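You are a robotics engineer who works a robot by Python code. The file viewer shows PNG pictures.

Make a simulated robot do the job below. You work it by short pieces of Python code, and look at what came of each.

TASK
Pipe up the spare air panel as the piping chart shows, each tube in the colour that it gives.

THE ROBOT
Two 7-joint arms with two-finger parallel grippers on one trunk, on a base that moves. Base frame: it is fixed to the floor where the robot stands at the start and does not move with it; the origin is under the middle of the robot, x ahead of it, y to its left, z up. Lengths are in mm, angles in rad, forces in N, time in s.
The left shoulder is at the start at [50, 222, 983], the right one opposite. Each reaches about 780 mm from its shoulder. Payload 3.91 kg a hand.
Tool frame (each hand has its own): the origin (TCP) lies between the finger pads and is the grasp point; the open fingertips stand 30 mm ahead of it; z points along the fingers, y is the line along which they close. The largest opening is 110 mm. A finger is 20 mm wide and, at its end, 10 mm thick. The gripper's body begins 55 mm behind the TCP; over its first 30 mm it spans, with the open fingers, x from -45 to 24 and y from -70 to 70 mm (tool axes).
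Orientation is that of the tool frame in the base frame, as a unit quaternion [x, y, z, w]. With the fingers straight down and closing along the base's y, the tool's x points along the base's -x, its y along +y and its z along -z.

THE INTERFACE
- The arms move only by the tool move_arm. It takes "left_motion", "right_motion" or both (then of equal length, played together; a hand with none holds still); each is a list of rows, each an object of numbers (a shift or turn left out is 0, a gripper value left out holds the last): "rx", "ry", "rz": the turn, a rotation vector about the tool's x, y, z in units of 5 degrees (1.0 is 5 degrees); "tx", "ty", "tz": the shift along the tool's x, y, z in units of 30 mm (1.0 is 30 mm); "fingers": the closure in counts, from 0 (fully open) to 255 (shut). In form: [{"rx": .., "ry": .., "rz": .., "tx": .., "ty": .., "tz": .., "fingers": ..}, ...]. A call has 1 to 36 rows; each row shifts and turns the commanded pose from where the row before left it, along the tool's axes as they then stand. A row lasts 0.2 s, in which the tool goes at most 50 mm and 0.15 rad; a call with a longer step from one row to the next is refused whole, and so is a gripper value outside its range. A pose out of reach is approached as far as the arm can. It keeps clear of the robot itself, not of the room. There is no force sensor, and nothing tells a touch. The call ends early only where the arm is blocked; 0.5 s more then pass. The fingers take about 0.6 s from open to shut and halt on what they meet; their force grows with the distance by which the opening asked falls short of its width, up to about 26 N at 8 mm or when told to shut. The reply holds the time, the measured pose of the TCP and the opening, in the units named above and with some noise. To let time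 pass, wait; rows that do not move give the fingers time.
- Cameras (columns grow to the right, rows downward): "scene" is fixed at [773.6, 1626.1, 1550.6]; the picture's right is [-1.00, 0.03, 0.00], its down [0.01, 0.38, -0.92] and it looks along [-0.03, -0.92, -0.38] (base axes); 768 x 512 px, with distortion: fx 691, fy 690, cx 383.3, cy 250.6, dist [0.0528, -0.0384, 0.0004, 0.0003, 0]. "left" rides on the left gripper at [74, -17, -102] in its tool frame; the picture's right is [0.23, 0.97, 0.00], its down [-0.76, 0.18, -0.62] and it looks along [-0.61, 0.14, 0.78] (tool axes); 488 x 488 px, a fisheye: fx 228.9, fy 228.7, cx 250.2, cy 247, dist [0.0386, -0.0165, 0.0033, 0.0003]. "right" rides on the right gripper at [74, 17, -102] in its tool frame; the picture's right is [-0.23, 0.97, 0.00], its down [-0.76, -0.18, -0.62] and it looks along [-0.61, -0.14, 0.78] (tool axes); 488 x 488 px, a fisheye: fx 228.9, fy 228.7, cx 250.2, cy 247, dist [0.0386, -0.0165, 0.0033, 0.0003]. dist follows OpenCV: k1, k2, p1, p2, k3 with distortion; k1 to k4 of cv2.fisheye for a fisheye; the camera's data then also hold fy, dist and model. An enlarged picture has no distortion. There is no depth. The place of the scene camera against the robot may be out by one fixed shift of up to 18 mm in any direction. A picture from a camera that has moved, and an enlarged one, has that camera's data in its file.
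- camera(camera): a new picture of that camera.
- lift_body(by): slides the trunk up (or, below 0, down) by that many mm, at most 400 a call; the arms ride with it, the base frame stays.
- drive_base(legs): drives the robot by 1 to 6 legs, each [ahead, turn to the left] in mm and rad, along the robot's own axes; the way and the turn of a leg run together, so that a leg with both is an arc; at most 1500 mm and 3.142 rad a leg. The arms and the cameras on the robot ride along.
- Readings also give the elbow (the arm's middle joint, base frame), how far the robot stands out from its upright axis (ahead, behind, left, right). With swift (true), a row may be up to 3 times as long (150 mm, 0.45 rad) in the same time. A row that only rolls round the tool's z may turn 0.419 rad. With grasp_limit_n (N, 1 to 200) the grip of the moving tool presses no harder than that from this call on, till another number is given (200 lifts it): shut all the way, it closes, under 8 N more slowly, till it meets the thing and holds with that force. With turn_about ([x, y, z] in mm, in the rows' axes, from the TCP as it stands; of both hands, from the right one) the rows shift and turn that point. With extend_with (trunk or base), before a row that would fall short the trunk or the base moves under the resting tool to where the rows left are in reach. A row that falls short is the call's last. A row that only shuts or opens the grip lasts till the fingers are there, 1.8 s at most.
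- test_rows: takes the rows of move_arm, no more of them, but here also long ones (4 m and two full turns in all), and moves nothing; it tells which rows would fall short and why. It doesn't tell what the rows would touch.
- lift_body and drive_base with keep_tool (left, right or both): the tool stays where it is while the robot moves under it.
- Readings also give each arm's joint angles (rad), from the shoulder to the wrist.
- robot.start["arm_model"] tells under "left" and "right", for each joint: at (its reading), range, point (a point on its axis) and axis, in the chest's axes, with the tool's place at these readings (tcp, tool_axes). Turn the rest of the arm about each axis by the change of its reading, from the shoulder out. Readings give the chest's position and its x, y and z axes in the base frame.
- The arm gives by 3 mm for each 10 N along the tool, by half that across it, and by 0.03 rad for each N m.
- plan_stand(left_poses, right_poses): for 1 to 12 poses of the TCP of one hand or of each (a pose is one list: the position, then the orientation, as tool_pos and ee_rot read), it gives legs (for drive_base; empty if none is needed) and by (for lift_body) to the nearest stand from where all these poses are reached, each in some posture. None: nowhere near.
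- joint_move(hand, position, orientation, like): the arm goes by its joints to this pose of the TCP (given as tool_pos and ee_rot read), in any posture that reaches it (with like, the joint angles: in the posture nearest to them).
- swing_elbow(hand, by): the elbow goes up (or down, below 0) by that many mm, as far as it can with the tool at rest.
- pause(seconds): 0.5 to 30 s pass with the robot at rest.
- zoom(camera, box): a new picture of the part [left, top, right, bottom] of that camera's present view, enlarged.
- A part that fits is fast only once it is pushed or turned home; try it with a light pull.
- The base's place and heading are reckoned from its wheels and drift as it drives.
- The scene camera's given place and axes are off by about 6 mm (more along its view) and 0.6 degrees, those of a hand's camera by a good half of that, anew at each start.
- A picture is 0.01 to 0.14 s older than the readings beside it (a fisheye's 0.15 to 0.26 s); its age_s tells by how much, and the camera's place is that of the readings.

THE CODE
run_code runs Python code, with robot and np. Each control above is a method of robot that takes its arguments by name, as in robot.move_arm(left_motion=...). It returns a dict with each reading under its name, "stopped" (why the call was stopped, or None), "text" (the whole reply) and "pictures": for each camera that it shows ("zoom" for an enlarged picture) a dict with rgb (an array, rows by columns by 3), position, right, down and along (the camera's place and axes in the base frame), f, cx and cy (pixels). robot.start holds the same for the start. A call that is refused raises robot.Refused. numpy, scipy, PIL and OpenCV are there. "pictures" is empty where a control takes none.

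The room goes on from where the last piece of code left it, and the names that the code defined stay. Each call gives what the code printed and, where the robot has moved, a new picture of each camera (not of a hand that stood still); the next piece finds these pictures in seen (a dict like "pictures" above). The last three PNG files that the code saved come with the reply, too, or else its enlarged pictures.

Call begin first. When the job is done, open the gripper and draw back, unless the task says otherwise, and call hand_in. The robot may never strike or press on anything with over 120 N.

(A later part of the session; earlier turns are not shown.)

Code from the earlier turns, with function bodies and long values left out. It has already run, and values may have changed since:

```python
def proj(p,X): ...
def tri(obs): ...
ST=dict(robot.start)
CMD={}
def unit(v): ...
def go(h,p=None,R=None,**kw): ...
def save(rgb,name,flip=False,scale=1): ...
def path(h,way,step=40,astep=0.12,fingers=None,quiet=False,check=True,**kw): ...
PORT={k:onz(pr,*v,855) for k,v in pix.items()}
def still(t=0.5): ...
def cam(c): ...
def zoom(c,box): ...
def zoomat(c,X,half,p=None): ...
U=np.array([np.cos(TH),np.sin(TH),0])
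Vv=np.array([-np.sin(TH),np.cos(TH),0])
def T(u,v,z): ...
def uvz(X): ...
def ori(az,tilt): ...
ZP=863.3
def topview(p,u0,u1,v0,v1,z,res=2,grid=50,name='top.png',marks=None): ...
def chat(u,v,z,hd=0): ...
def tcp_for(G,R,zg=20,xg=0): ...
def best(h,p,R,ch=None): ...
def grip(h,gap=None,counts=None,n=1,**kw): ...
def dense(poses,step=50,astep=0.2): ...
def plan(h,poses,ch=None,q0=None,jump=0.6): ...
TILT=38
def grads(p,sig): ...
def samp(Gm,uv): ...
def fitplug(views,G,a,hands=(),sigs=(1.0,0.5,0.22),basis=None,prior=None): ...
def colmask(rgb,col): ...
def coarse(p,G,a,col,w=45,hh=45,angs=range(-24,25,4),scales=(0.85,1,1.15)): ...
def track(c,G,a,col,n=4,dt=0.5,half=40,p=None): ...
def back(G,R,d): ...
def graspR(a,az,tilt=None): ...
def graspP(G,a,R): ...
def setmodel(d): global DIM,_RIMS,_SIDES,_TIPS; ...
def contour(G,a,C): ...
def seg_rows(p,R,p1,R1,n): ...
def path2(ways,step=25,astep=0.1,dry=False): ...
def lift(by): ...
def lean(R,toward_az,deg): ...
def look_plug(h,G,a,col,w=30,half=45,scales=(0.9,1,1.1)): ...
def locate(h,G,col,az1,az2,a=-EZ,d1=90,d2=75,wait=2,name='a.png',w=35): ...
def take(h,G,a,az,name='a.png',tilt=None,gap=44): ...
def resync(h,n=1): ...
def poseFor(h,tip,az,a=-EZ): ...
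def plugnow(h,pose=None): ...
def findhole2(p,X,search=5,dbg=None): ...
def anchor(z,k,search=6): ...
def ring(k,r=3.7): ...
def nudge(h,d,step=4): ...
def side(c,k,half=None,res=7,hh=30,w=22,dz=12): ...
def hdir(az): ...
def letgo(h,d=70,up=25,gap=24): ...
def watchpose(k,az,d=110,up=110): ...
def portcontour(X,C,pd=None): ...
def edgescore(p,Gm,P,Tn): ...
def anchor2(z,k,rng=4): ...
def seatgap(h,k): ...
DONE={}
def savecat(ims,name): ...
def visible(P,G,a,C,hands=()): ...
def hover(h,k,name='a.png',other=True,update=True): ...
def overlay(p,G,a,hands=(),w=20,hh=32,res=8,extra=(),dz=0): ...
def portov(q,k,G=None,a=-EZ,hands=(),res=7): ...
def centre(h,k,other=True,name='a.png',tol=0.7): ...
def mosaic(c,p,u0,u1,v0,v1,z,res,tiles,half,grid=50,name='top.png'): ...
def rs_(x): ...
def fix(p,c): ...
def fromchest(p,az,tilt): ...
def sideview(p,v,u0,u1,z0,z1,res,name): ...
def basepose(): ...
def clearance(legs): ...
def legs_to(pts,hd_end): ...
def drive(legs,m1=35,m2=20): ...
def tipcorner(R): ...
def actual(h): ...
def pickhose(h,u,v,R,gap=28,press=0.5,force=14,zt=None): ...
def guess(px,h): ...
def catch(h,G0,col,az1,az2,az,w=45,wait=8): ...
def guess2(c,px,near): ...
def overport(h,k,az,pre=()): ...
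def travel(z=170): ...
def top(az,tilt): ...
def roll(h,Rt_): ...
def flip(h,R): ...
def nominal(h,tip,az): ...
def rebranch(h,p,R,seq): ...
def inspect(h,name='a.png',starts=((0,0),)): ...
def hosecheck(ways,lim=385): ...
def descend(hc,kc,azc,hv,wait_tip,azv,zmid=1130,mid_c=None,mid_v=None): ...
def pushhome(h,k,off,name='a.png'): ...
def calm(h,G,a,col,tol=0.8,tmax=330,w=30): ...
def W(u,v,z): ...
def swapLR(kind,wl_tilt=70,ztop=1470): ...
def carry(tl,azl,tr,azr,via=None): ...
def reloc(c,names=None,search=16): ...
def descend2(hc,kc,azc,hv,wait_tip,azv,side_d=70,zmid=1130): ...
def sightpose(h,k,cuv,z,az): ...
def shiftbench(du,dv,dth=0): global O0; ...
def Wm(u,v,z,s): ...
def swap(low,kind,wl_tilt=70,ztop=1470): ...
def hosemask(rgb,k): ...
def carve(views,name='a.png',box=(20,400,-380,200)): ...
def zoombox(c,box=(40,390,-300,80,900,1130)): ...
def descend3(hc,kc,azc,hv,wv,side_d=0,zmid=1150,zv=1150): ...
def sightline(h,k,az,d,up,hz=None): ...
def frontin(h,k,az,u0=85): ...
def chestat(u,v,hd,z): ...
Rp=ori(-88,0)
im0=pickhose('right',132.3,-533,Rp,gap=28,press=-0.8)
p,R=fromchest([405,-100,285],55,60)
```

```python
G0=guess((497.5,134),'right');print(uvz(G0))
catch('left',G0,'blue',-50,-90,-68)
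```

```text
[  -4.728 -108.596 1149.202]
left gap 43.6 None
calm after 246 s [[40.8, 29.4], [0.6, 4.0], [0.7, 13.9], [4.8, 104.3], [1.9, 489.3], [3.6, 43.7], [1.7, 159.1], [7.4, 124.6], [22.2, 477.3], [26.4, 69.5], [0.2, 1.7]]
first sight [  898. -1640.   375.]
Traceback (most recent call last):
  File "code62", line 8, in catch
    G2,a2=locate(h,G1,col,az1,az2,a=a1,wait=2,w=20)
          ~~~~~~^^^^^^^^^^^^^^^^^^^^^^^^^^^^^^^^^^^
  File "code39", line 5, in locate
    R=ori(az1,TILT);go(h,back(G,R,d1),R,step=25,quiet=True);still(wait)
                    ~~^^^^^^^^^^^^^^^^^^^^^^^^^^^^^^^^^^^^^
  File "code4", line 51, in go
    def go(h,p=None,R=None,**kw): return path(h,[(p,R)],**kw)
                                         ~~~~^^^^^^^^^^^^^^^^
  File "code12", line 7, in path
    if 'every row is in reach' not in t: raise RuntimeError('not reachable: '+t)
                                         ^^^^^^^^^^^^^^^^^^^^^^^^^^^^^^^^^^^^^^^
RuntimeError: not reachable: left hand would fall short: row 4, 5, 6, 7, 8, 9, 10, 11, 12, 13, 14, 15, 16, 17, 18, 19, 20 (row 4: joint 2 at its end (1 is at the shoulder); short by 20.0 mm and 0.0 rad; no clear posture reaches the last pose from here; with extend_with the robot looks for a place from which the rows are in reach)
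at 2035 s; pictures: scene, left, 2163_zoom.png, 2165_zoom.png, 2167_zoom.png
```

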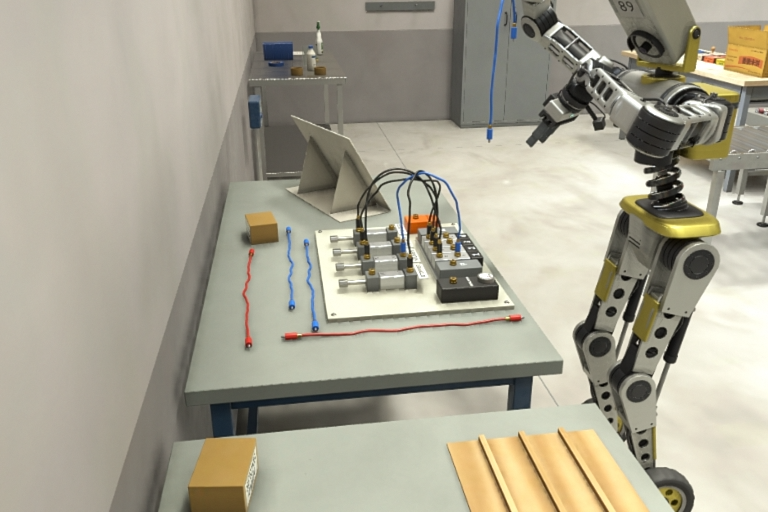

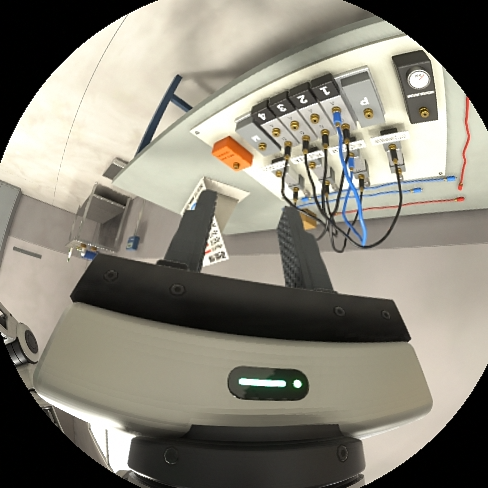

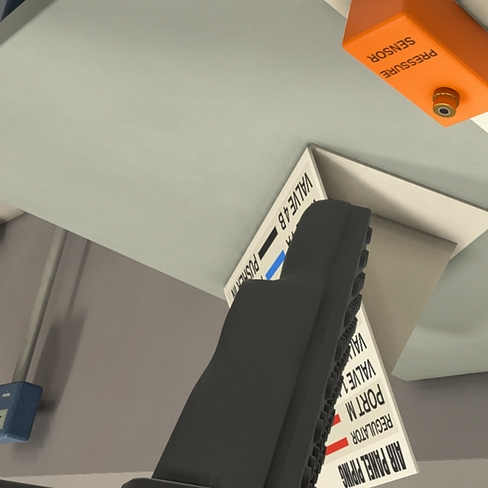

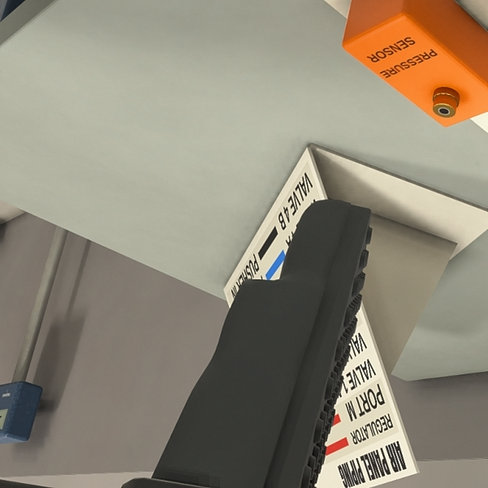

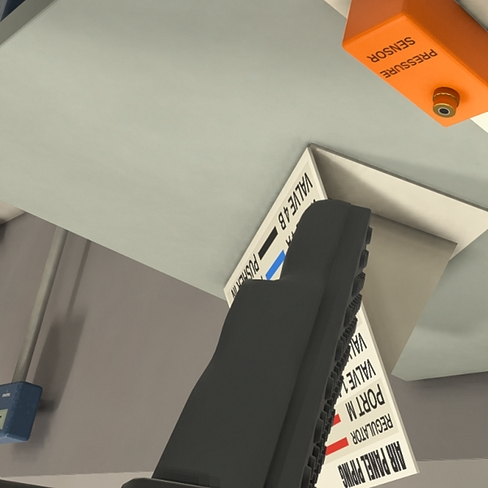

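```python
print(uvz(CMD['left'][0]),uvz(cam('left')['position']),uvz(CMD['right'][0]))
ps=cam('scene');pr=cam('right');pl=cam('left')
print(proj(pl,G0),proj(pr,G0))
z1=zoom('scene',[440,100,560,180]);z2=zoom('right',[160,0,280,120]);z3=zoom('left',[150,150,350,350])
save(z1['rgb'],'a.png');save(np.hstack([z2['rgb'],z3['rgb']]),'b.png')
```

```text
[ -83.745  -14.427 1165.75 ] [-176.061   69.114 1204.491] [ -34.957 -152.473 1513.7  ]
[232.107 250.019] [199.099 -40.293]
at 2035 s; pictures: a.png, b.png
```

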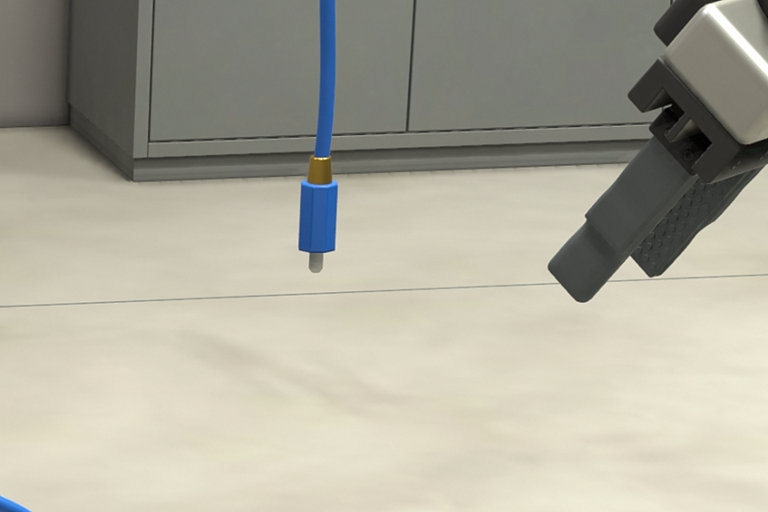

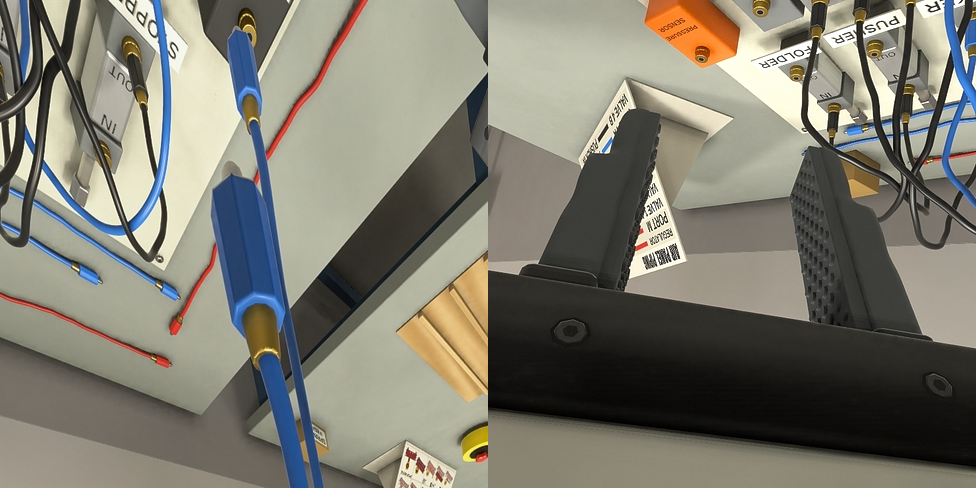

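```python
Gt,e=tri([(z1,318,216),(z2,243,70)]);print(uvz(Gt),e,proj(pl,Gt))
```

```text
[  37.26   -43.166 1166.25 ] [1.21, 1.21] [301.584 273.449]
at 2035 s; pictures: none, as the robot has not moved
```

```python
def calm(h,G,a,col,tol=0.8,tmax=330,w=30):
    p=cam(h);t0=ST['clock'];log=[];G00=np.array(G)
    while True:
        Gs=[]
        for dt in (0.5,0.8,0):
            z=zoomat(h,G,55,p);c=coarse(z,G,a,col,w,w,angs=range(-16,17,4),scales=(0.88,1,1.12));G_,a_,s=fitplug([z],c[1],c[2],sigs=(1.0,0.4));Gs.append(G_)
            if dt: still(dt)
        Gs=np.array(Gs);G=Gs.mean(0);a=a_;w_=unit(G-z['position']);d=Gs-G;dp=d@w_;dm=2*np.linalg.norm(d-dp[:,None]*w_,axis=1).max();log.append((round(dm,1),round(np.ptp(dp),1)))
        if np.linalg.norm(G-G00)>90: raise RuntimeError('search wandered %s %s'%(uvz(G),log))
        if dm<tol and np.ptp(dp)<4: print('calm after %.0f s'%(ST['clock']-t0),np.array(log).tolist());return G,a
        if ST['clock']-t0>tmax: raise RuntimeError('still swinging %s'%log)
        still(30 if dm>3 else 12)
catch('left',Gt,'blue',-50,-90,-68,w=25,wait=2)
```

```text
calm after 1 s [[0.1, 1.1]]
first sight [  42.  -44. 1166.]
located [  39.1  -41.6 1166.3] axis [-0.01  0.02 -1.  ] scores 2.00 2.00 6.3 miss [0.78, 0.78] moved from single view 2.5
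correction [ 0.3 -0.2 -1.5] plug moved 0.8, depth 2.8
left gap 19.4 None
left gap 13.4 None
in tool [ 1.7  0.3 25.7] [ 0.63 -0.01  0.77]
at 2055 s; pictures: scene, left, a.png
```

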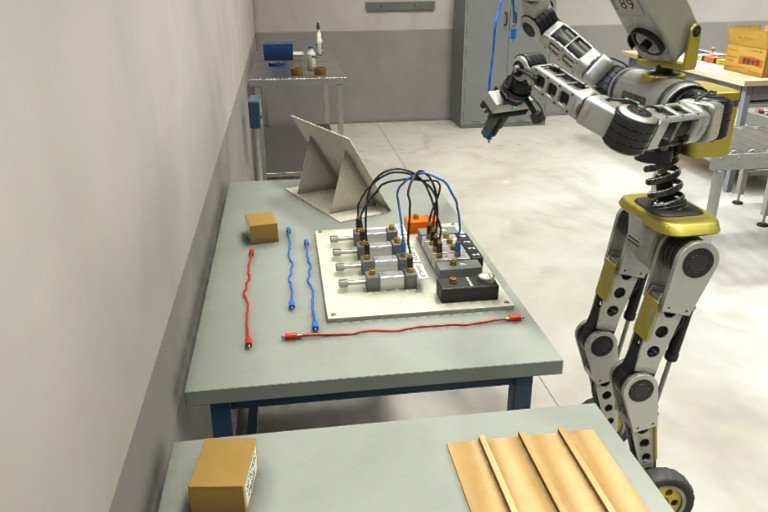

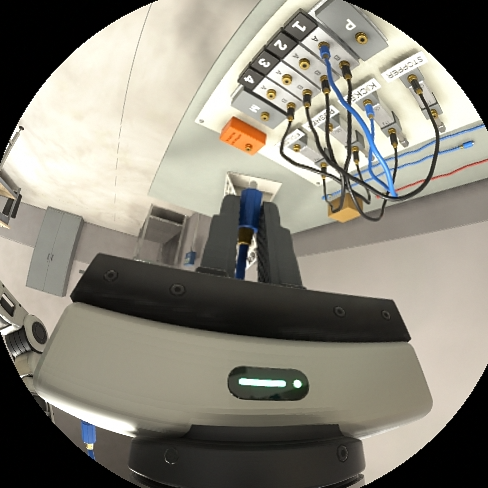

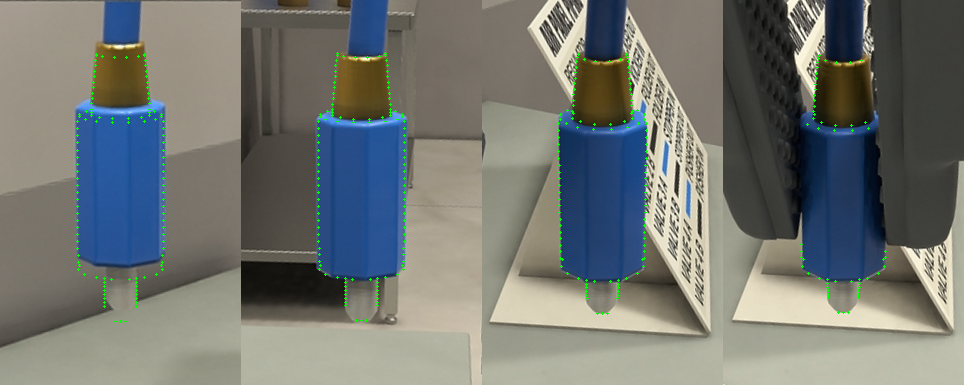

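```python
drive([[-50,0]])
Gx=swap('right','near',wl_tilt=75)
save(zoom('scene',[420,20,660,180])['rgb'],'a.png');print(uvz(Gx),proj(cam('scene'),Gx))
```

```text
clearance (408, 220, (-493, -58, np.float64(0.3)))
base [-487.   -55.9    0.4]
right at [ 463.8  -56.2 1201. ] err [-2.107  0.759 -1.   ] [-0.18 -0.11 -0.03] gap 4.9 q [1.319, 0.771, -1.176, 1.7, 2.227, -0.71, -0.819] cz 1235.2
left at [ 346.5   -7.8 1469.3] err [ 0.021 -0.9   -0.7  ] [-0.    0.01 -0.07] gap 13.7 q [2.138, 0.311, -1.014, 1.084, 2.176, -1.833, 0.281] cz 1235.2
right gap 43.9 None
expected at pixel [281.004 245.163]
[  12.965  -40.891 1062.   ] [496.474 174.37 ]
at 2095 s; pictures: scene, right, left, a.png
```

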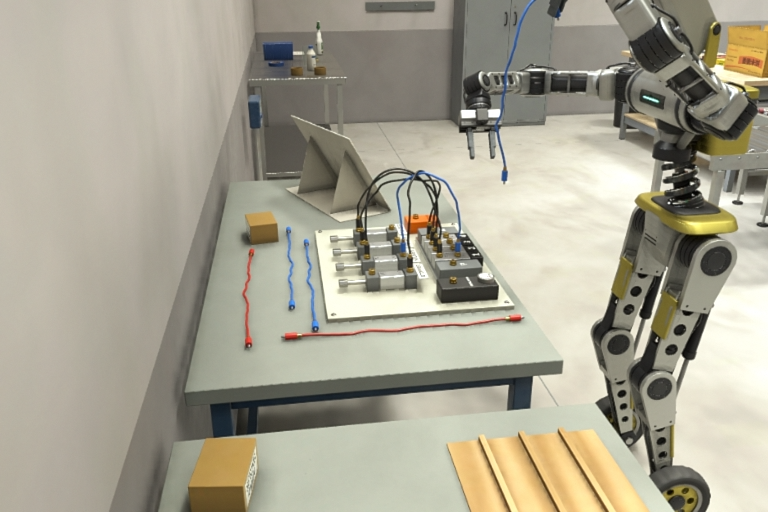

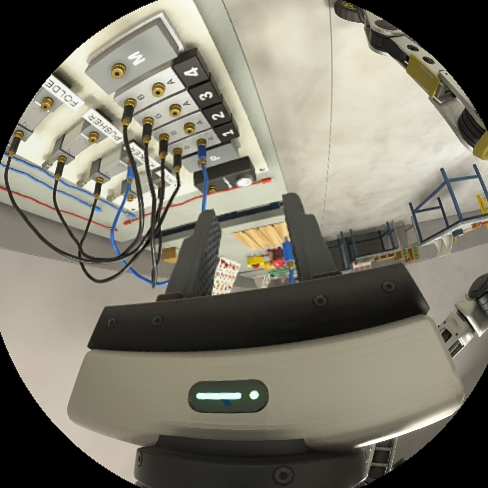

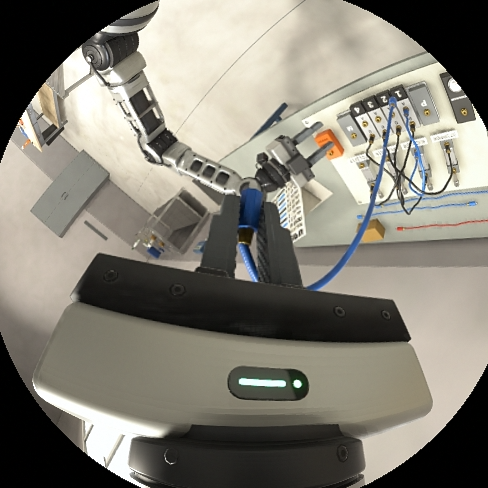

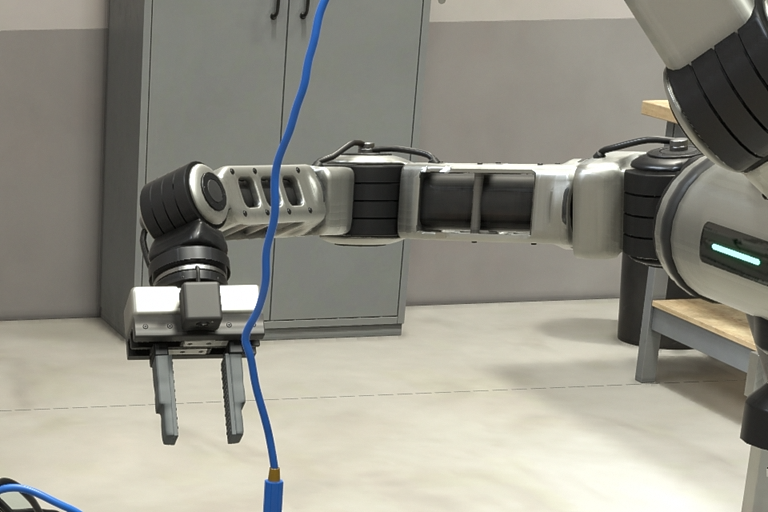

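```python
still(15)
Gt,e=tri([(cam('scene'),504.5,176),(cam('right'),288,251)]);print(uvz(Gt),e)
Gs=guess2('scene',(504.5,176),Gx);print(uvz(Gs))
catch('right',Gs,'blue',95,55,66,w=35)
```

```text
[   5.479   -7.504 1065.533] [2.94, 2.94]
[  -5.881  -33.751 1058.863]
calm after 6 s [[0.0, 0.1]]
first sight [   6.   -7. 1066.]
located [   6.    -8.8 1065.4] axis [-0.01  0.01 -1.  ] scores 2.00 2.00 7.3 miss [0.25, 0.25] moved from single view 0.6
correction [-2.3  2.2 -2.2] plug moved 1.0, depth 1.1
right gap 20.0 None
right gap 13.7 None
in tool [ 1.8 -0.1 24.7] [ 0.64 -0.    0.77]
at 2160 s; pictures: scene, right, a.png
```

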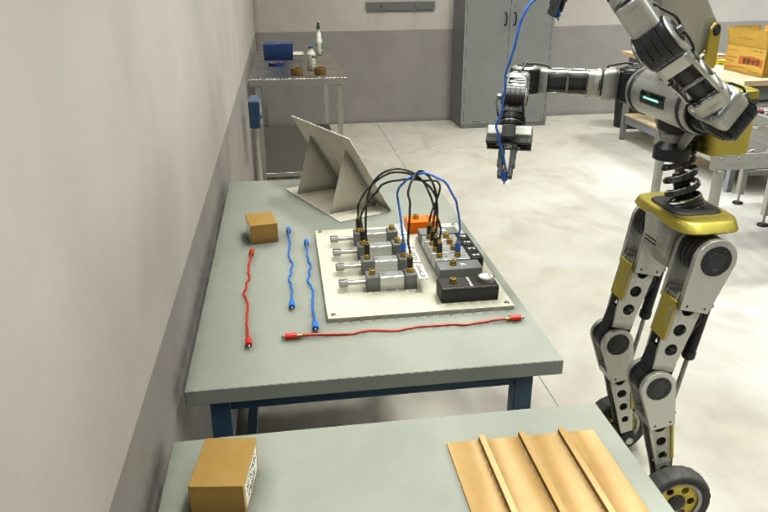

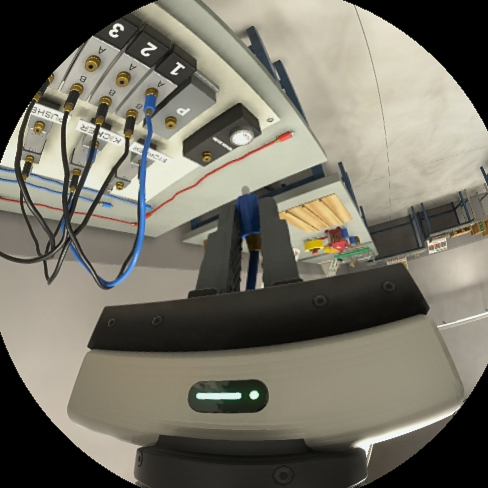

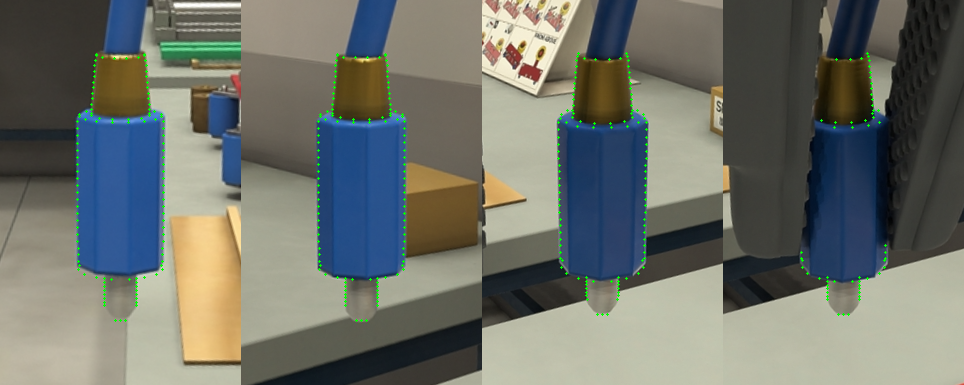

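```python
for (bu,bv,hd) in [(-238,-55,0),(-270,-55,0),(-238,-55,-10)]:
    ch=chestat(bu,bv,hd,1232)
    out=[]
    for az in (70,80,88):
        S=PORT['PO']-100*hdir(az)
        m,qs=plan('right',[poseFor('right',np.r_[S[:2],1170],az),poseFor('right',S+[0,0,55],az),poseFor('right',PORT['PO'],az)],ch=ch);out.append((az,m))
    o2=[]
    for az in (0,-15,-30,-45):
        m,qs=plan('left',[poseFor('left',T(90,-170,1170),az),poseFor('left',T(90,-170,900),az),poseFor('left',PORT['A4'],az)],ch=ch);o2.append((az,m))
    print(bu,hd,out,o2)
print(uvz(plugnow('left')[0]),uvz(plugnow('right')[0]))
```

```text
-238 0 [(70, 0.6), (80, 0.65), (88, 0.62)] [(0, 0.17), (-15, 0.29), (-30, 0.39), (-45, 0.35)]
-270 0 [(70, 0.73), (80, 0.69), (88, 0.63)] [(0, 0.22), (-15, 0.34), (-30, 0.45), (-45, 0.43)]
-238 -10 [(70, 0.73), (80, 0.75), (88, 0.62)] [(0, 0.26), (-15, 0.36), (-30, 0.27), (-45, 0.22)]
[-100.748  -33.961 1449.613] [   4.263   -7.52  1068.63 ]
at 2160 s; pictures: none, as the robot has not moved
```

```python
resync('left');resync('right')
via=[{'left':poseFor('left',W(140,-20,1330),-50),'right':poseFor('right',W(262,-170,1100),72)}]
carry(W(115,-110,1190),-28,W(245,-245,1175),80,via=via);still(2)
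save(zoom('scene',[400,0,670,180])['rgb'],'a.png')
```

```text
left at [ 311.5  -94.6 1232.4] err [ 0.26   1.502 -0.148] [ 0.11  0.26 -0.08] gap 13.7 q [2.073, 0.286, -1.422, 2.1, 1.484, -1.429, 1.396] cz 1232.2
right at [ 466.  -231.2 1219.6] err [-3.032 -0.468  2.052] [ 0.22 -0.16 -0.18] gap 13.7 q [1.733, 0.993, -1.339, 1.58, 2.117, -1.436, -0.716] cz 1232.2
at 2174 s; pictures: scene, right, left, a.png
```

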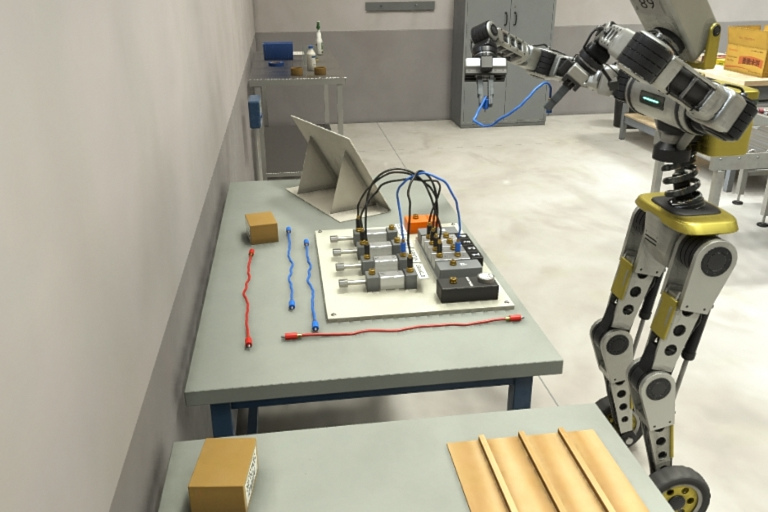

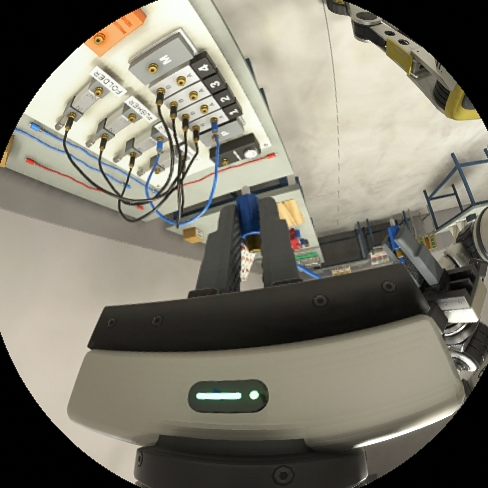

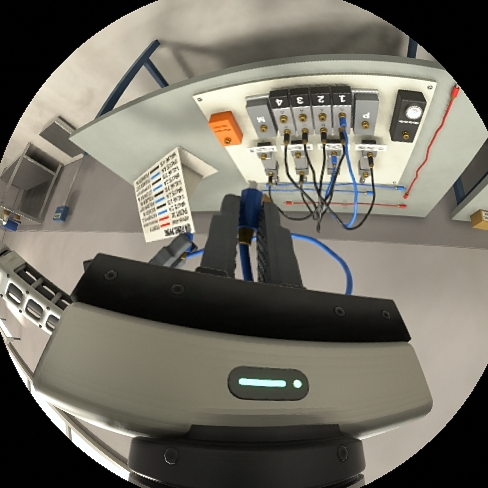

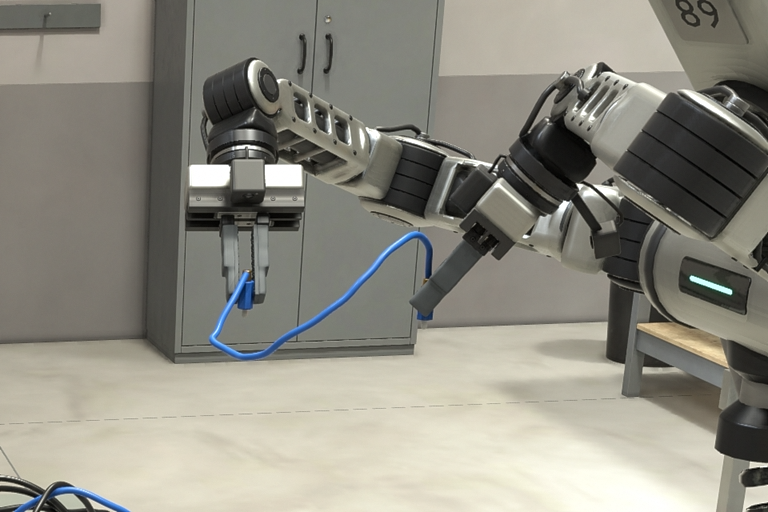

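```python
print(plan('left',[CMD['left'],poseFor('left',W(70,-150,1190),-40)],q0=ST['left_joint angles'])[0])
carry(W(70,-140,1200),-40,W(300,-150,1175),70);still(2)
save(zoom('scene',[400,0,670,180])['rgb'],'a.png')
```

```text
0.4
left at [ 273.5 -128.9 1244.3] err [1.818 0.322 1.752] [-0.03  0.04 -0.1 ] gap 13.7 q [2.079, 0.227, -1.337, 2.122, 1.534, -1.389, 1.307] cz 1232.2
right at [ 510.6 -128.  1218.6] err [1.474 1.15  1.052] [-0.22  0.07  0.26] gap 13.7 q [1.766, 0.696, -1.41, 1.443, 1.963, -1.271, -0.438] cz 1232.2
at 2178 s; pictures: scene, right, left, a.png
```

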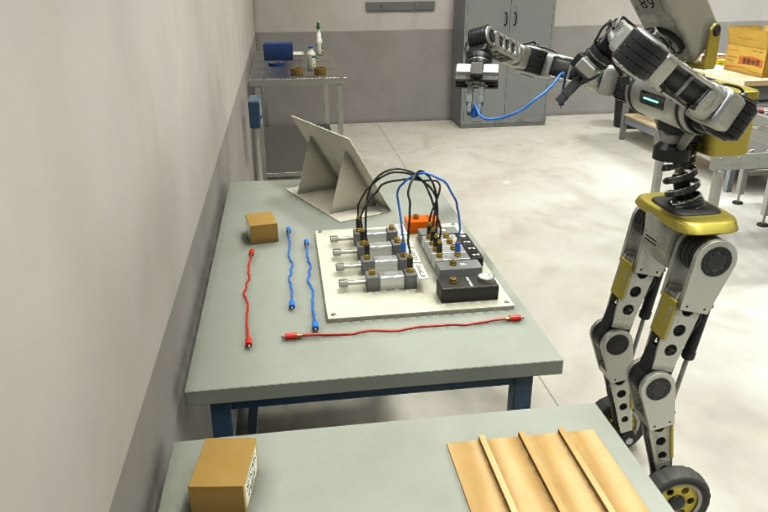

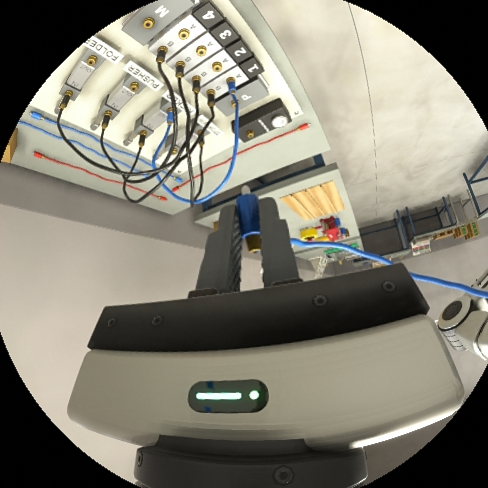

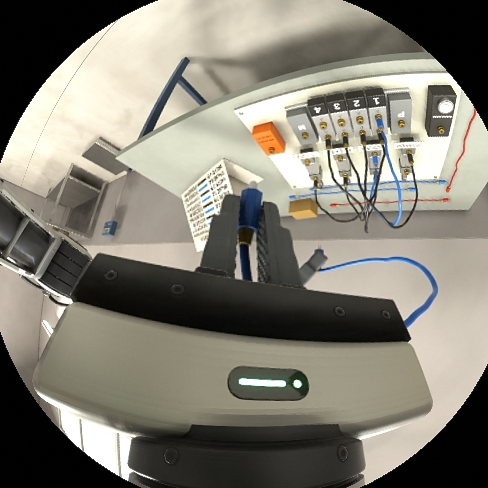

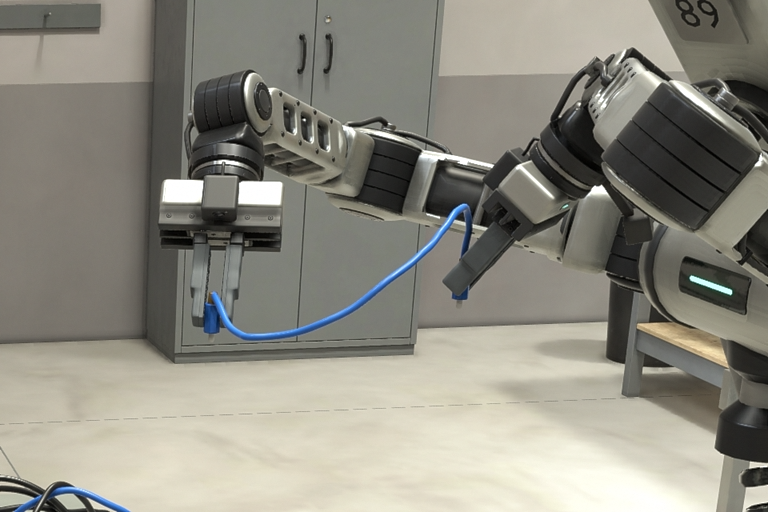

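```python
G,a=plugnow('right')
zs=zoomat('scene',G+[0,0,15],22);zl=zoomat('left',G+[0,0,15],40);zr=zoomat('right',G+[0,0,15],60)
save(zs['rgb'],'a.png');save(np.hstack([zl['rgb'],zr['rgb']]),'b.png')
```

```text
at 2178 s; pictures: a.png, b.png
```

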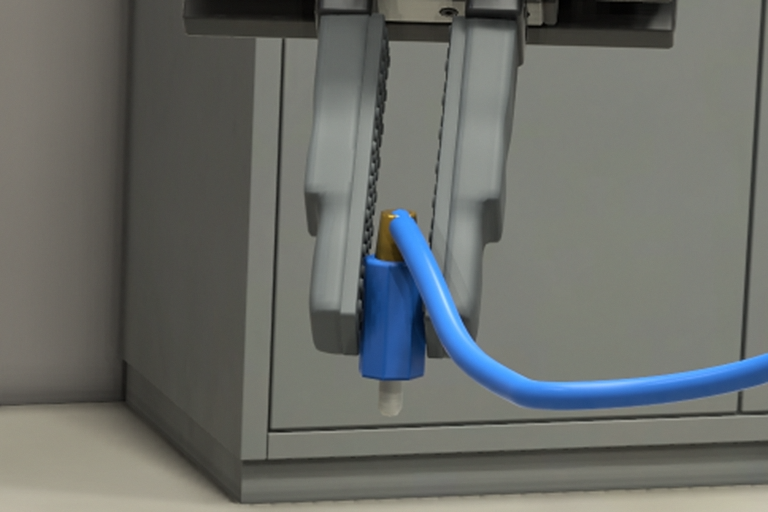

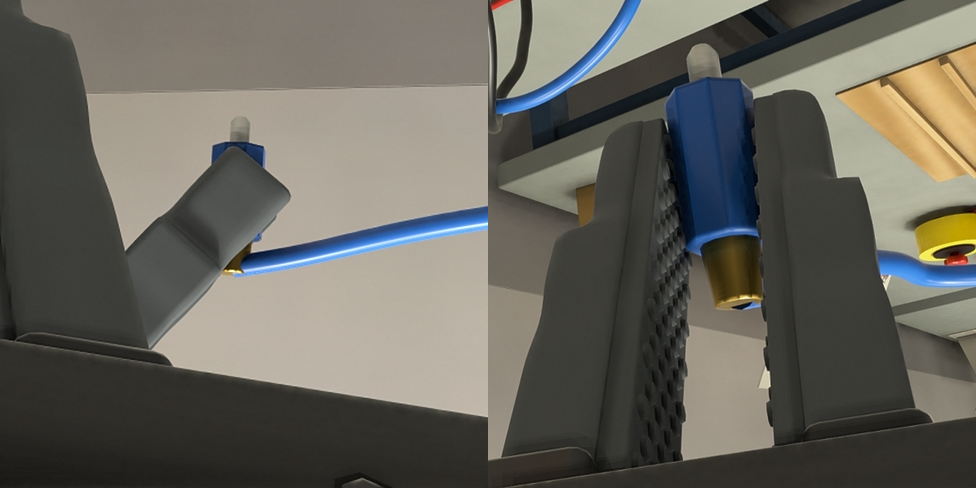

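```python
resync('left');resync('right')
ways=[{'left':poseFor('left',W(130,-50,1380),-60),'right':poseFor('right',W(265,-60,1110),66)}]
hosecheck(ways,400);path2(ways,step=18);still(2)
G,a=plugnow('right')
save(zoom('scene',[380,0,680,200])['rgb'],'a.png');zs=zoomat('scene',G+[0,0,15],25);save(zs['rgb'],'b.png')
```

```text
Traceback (most recent call last):
  File "code134", line 3, in <module>
    hosecheck(ways,400);path2(ways,step=18);still(2)
                        ~~~~~^^^^^^^^^^^^^^
  File "code36", line 15, in path2
    if 'every row is in reach' not in t: raise RuntimeError('not reachable: '+t)
                                         ^^^^^^^^^^^^^^^^^^^^^^^^^^^^^^^^^^^^^^^
RuntimeError: not reachable: left hand would fall short: row 2, 3, 4, 5, 6, 7, 8, 9, 10, 11, 12 (row 2: the arm would meet the robot's body; short by 18.0 mm and 0.035 rad; another posture of the arm reaches the last pose; with extend_with the robot looks for a place from which the rows are in reach)
at 2178 s; pictures: scene
```

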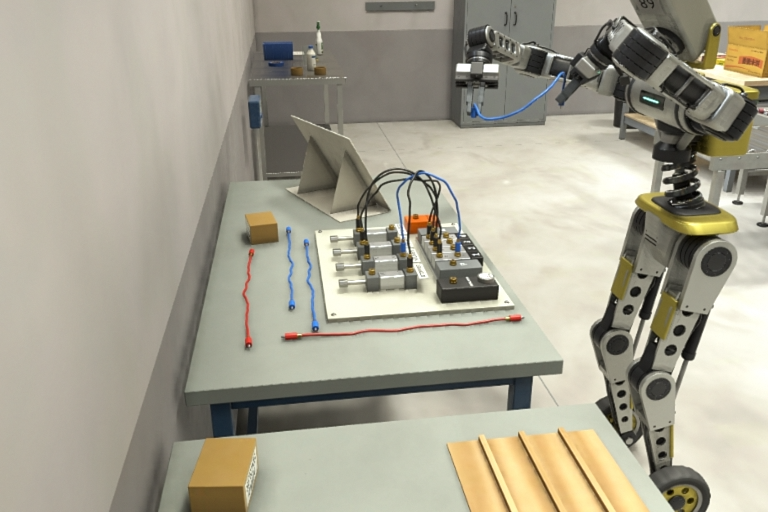

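```python
ways=[{'left':poseFor('left',W(120,-40,1200),-52),'right':poseFor('right',W(290,-130,1150),68)},{'left':poseFor('left',W(150,-25,1400),-60),'right':poseFor('right',W(265,-60,1090),66)}]
hosecheck(ways,400);path2(ways,step=18);still(2)
G,a=plugnow('right')
save(zoom('scene',[380,0,680,200])['rgb'],'a.png');zs=zoomat('scene',G+[0,0,15],25);save(zs['rgb'],'b.png')
```

```text
left at [ 339.     0.4 1440.5] err [-0.271  1.986 -2.048] [-0.35  0.05  0.05] gap 13.7 q [2.164, 0.49, -1.096, 1.496, 2.004, -1.632, 0.244] cz 1235.5
right at [ 462.1  -43.6 1132.7] err [0.129 0.57  0.152] [ 0.03 -0.02 -0.33] gap 13.7 q [1.667, 0.606, -1.545, 1.71, 1.682, -0.976, -0.037] cz 1235.5
at 2185 s; pictures: scene, right, left, a.png, b.png
```

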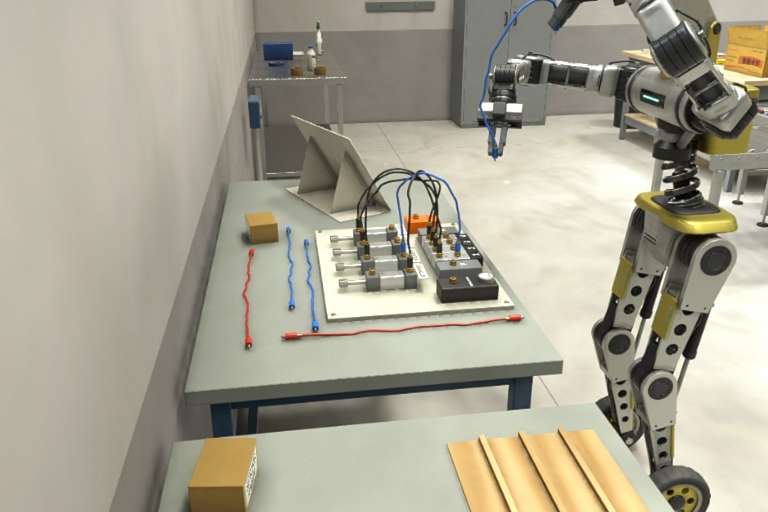

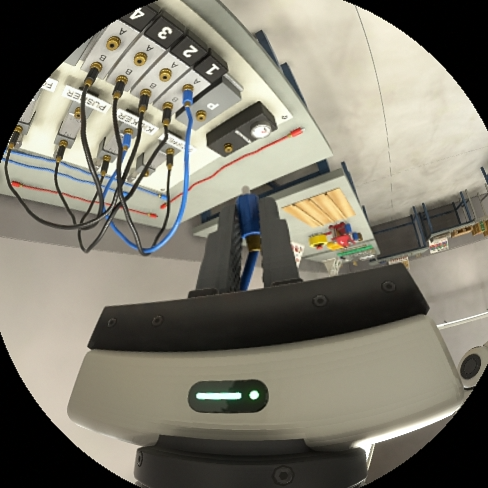

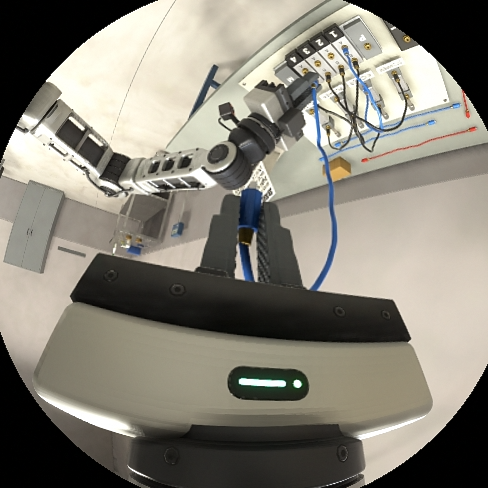

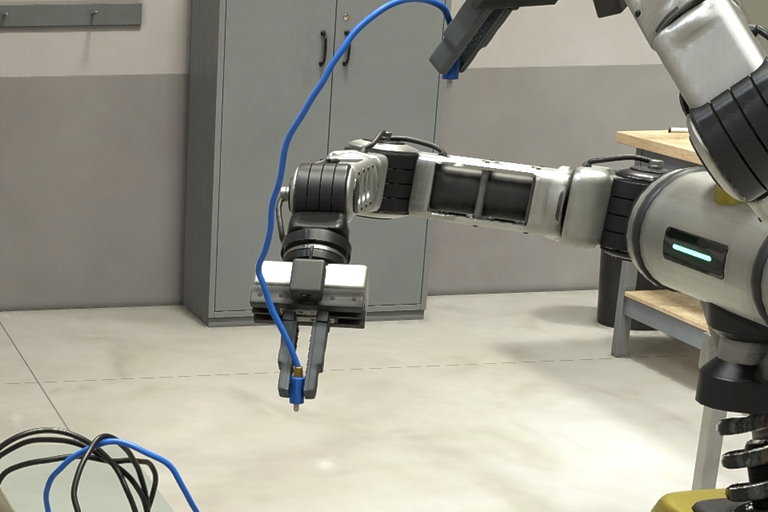

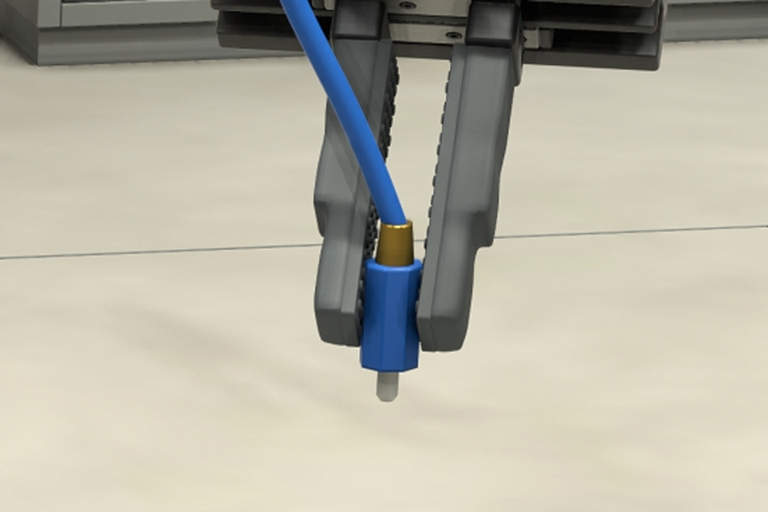

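```python
def test2(ways):
    cur={h:CMD[h] for h in ('left','right')};rows={h:[] for h in cur}
    for w in ways:
        for h in cur:
            tg=w.get(h,cur[h]);rows[h]+=seg_rows(*cur[h],*tg,3);cur[h]=tg
    return robot.test_rows(left_motion=rows['left'],right_motion=rows['right'])['text']
def toW(pose,bu=-250,bv=-55):
    b=basepose();return pose[0]+(b[0]-bu)*U+(b[1]-bv)*Vv,pose[1]
resync('left');resync('right')
S=PORT['PO']-100*hdir(80);print(uvz(S))
wv=sightline('left','PO',-4.7,275,105,-25);print('watch tip',uvz(plugnow('left',wv)[0]))
ways7=[{'left':poseFor('left',T(150,-70,1430),-55),'right':poseFor('right',np.r_[S[:2],1160],76)},
 {'left':poseFor('left',T(135,-110,1210),-45),'right':poseFor('right',S+[0,0,55],80)},
 {'left':poseFor('left',T(135,-120,1190),-42),'right':poseFor('right',PORT['PO']+[0,0,30],80)},
 {'right':poseFor('right',PORT['PO']+[0,0,11],80)},
 {'left':poseFor('left',T(75,-150,1130),-32)},
 {'left':poseFor('left',T(75,-160,940),-25)},{'left':wv}]
hosecheck([{h:toW(p) for h,p in w.items()} for w in ways7],400)
print(test2([{h:toW(p) for h,p in w.items()} for w in ways7]))
```

```text
[ 232.635 -243.481  863.3  ]
watch tip [ 104.59  -163.707  912.934]
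every row is in reach
at 2185 s; pictures: scene
```

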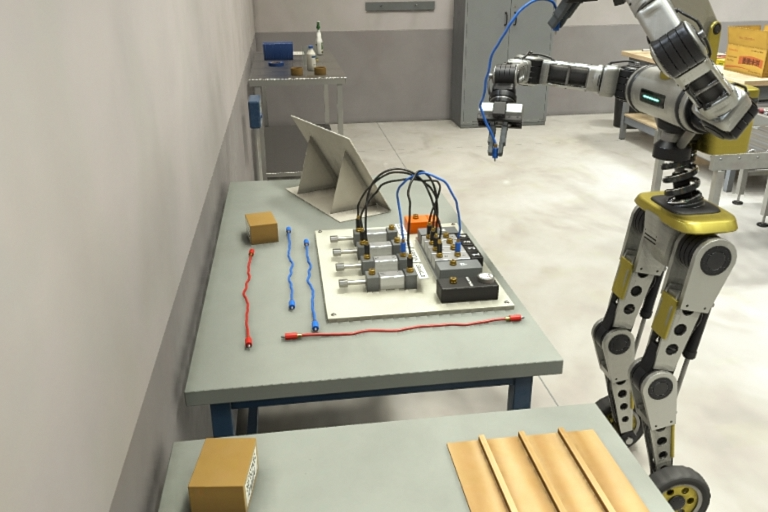

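```python
path2([{h:toW(p) for h,p in ways7[0].items()}],step=18)
drive([[float(-250-basepose()[0]),0]]);resync('left');resync('right')
DONE['PI']=0.0
p=cam('right');topview(p,60,400,-360,160,ZP,res=2,name='a.png',marks=PORT.values())
p=cam('left');topview(p,60,400,-360,160,ZP,res=2,name='b.png',marks=PORT.values())
```

```text
left at [ 358.4  -42.5 1473.8] err [2.308 2.893 1.252] [ 0.01 -0.02  0.08] gap 13.7 q [2.283, 0.283, -1.15, 1.218, 1.955, -1.663, 0.265] cz 1227.7
right at [ 467.  -228.8 1202.1] err [-0.576  0.4   -0.448] [ 0.09 -0.25  0.1 ] gap 13.7 q [1.709, 1.016, -1.349, 1.63, 2.075, -1.374, -0.653] cz 1227.7
clearance (213, 108, (-250, -54, np.float64(0.4)))
base [-250.4  -52.     0.5]
at 2191 s; pictures: scene, right, left, a.png, b.png
```

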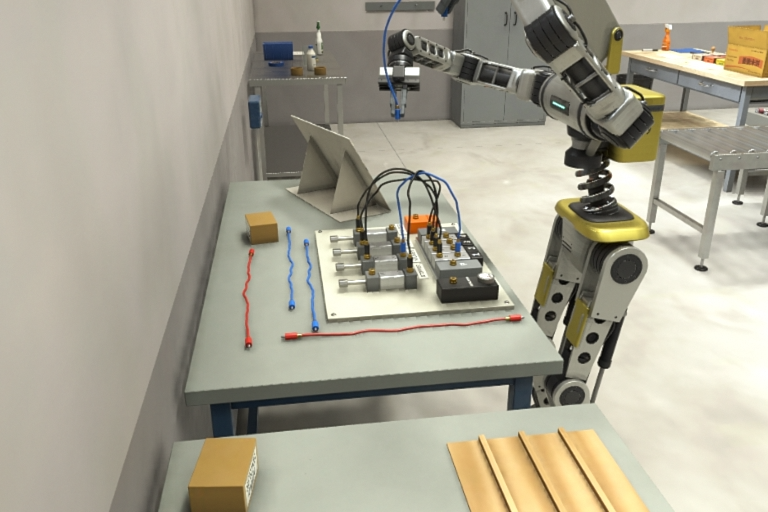

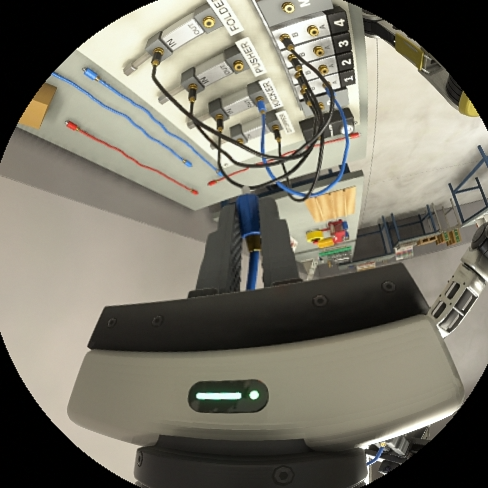

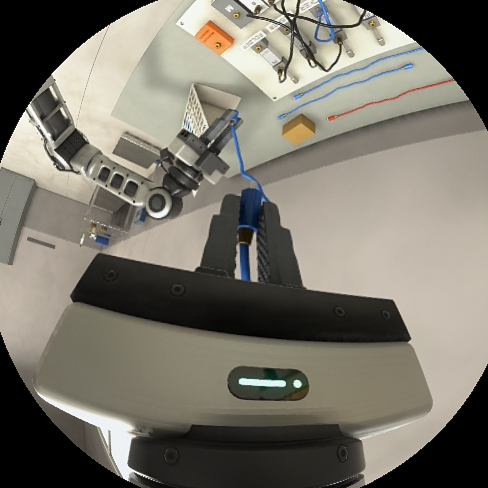

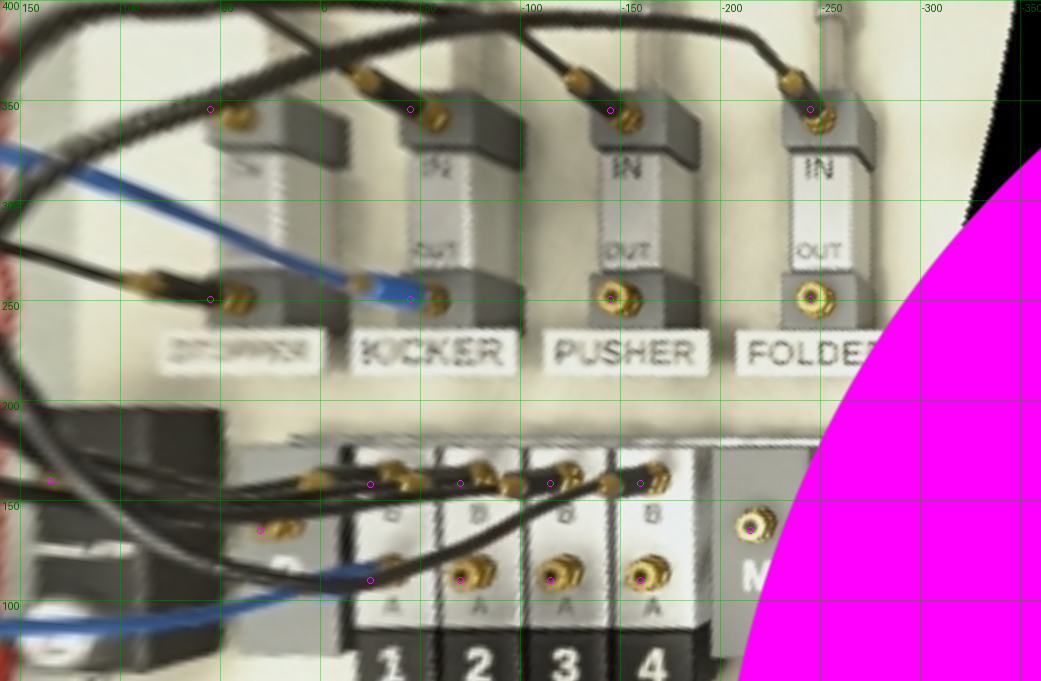

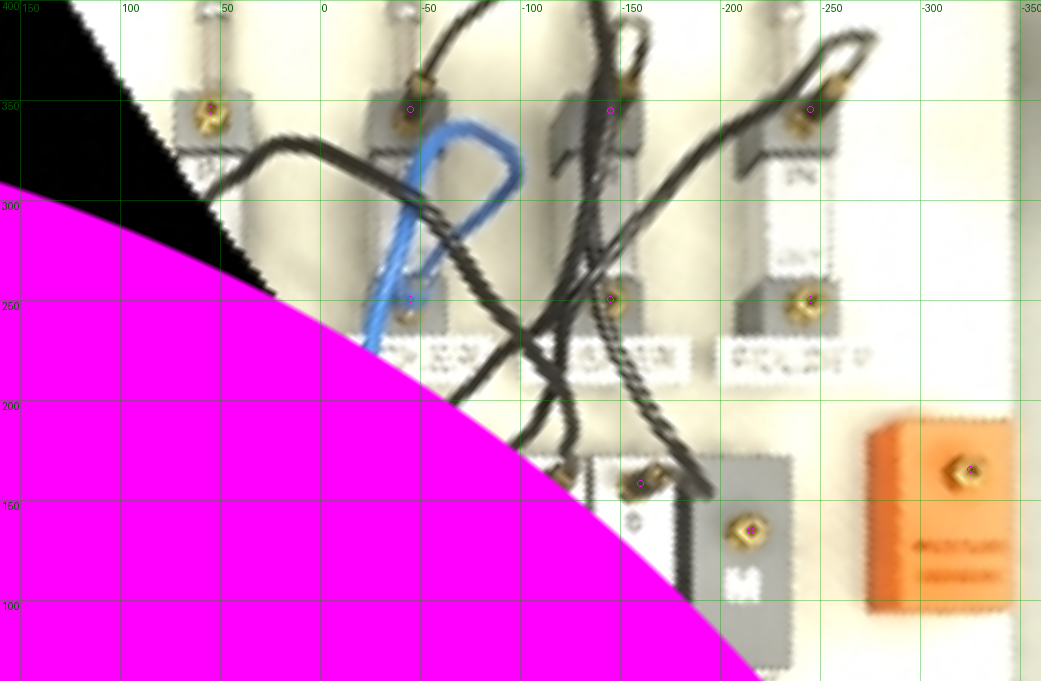

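```python
path2(ways7[1:2],step=15);still(1)
save(zoom('scene',[330,60,570,260])['rgb'],'a.png')
```

```text
left at [ 579.6  -58.3 1250.9] err [-0.187 -1.015 -1.648] [ 0.08  0.22 -0.05] gap 13.7 q [2.011, 0.387, -1.396, 1.979, 1.574, -1.276, 0.913] cz 1230.0
right at [ 701.9 -196.9  959.2] err [-1.528  1.01  -1.648] [-0.28  0.01 -0.13] gap 13.7 q [1.237, 1.014, -1.506, 1.607, 1.944, -0.934, -1.018] cz 1230.0
at 2196 s; pictures: scene, right, left, a.png
```

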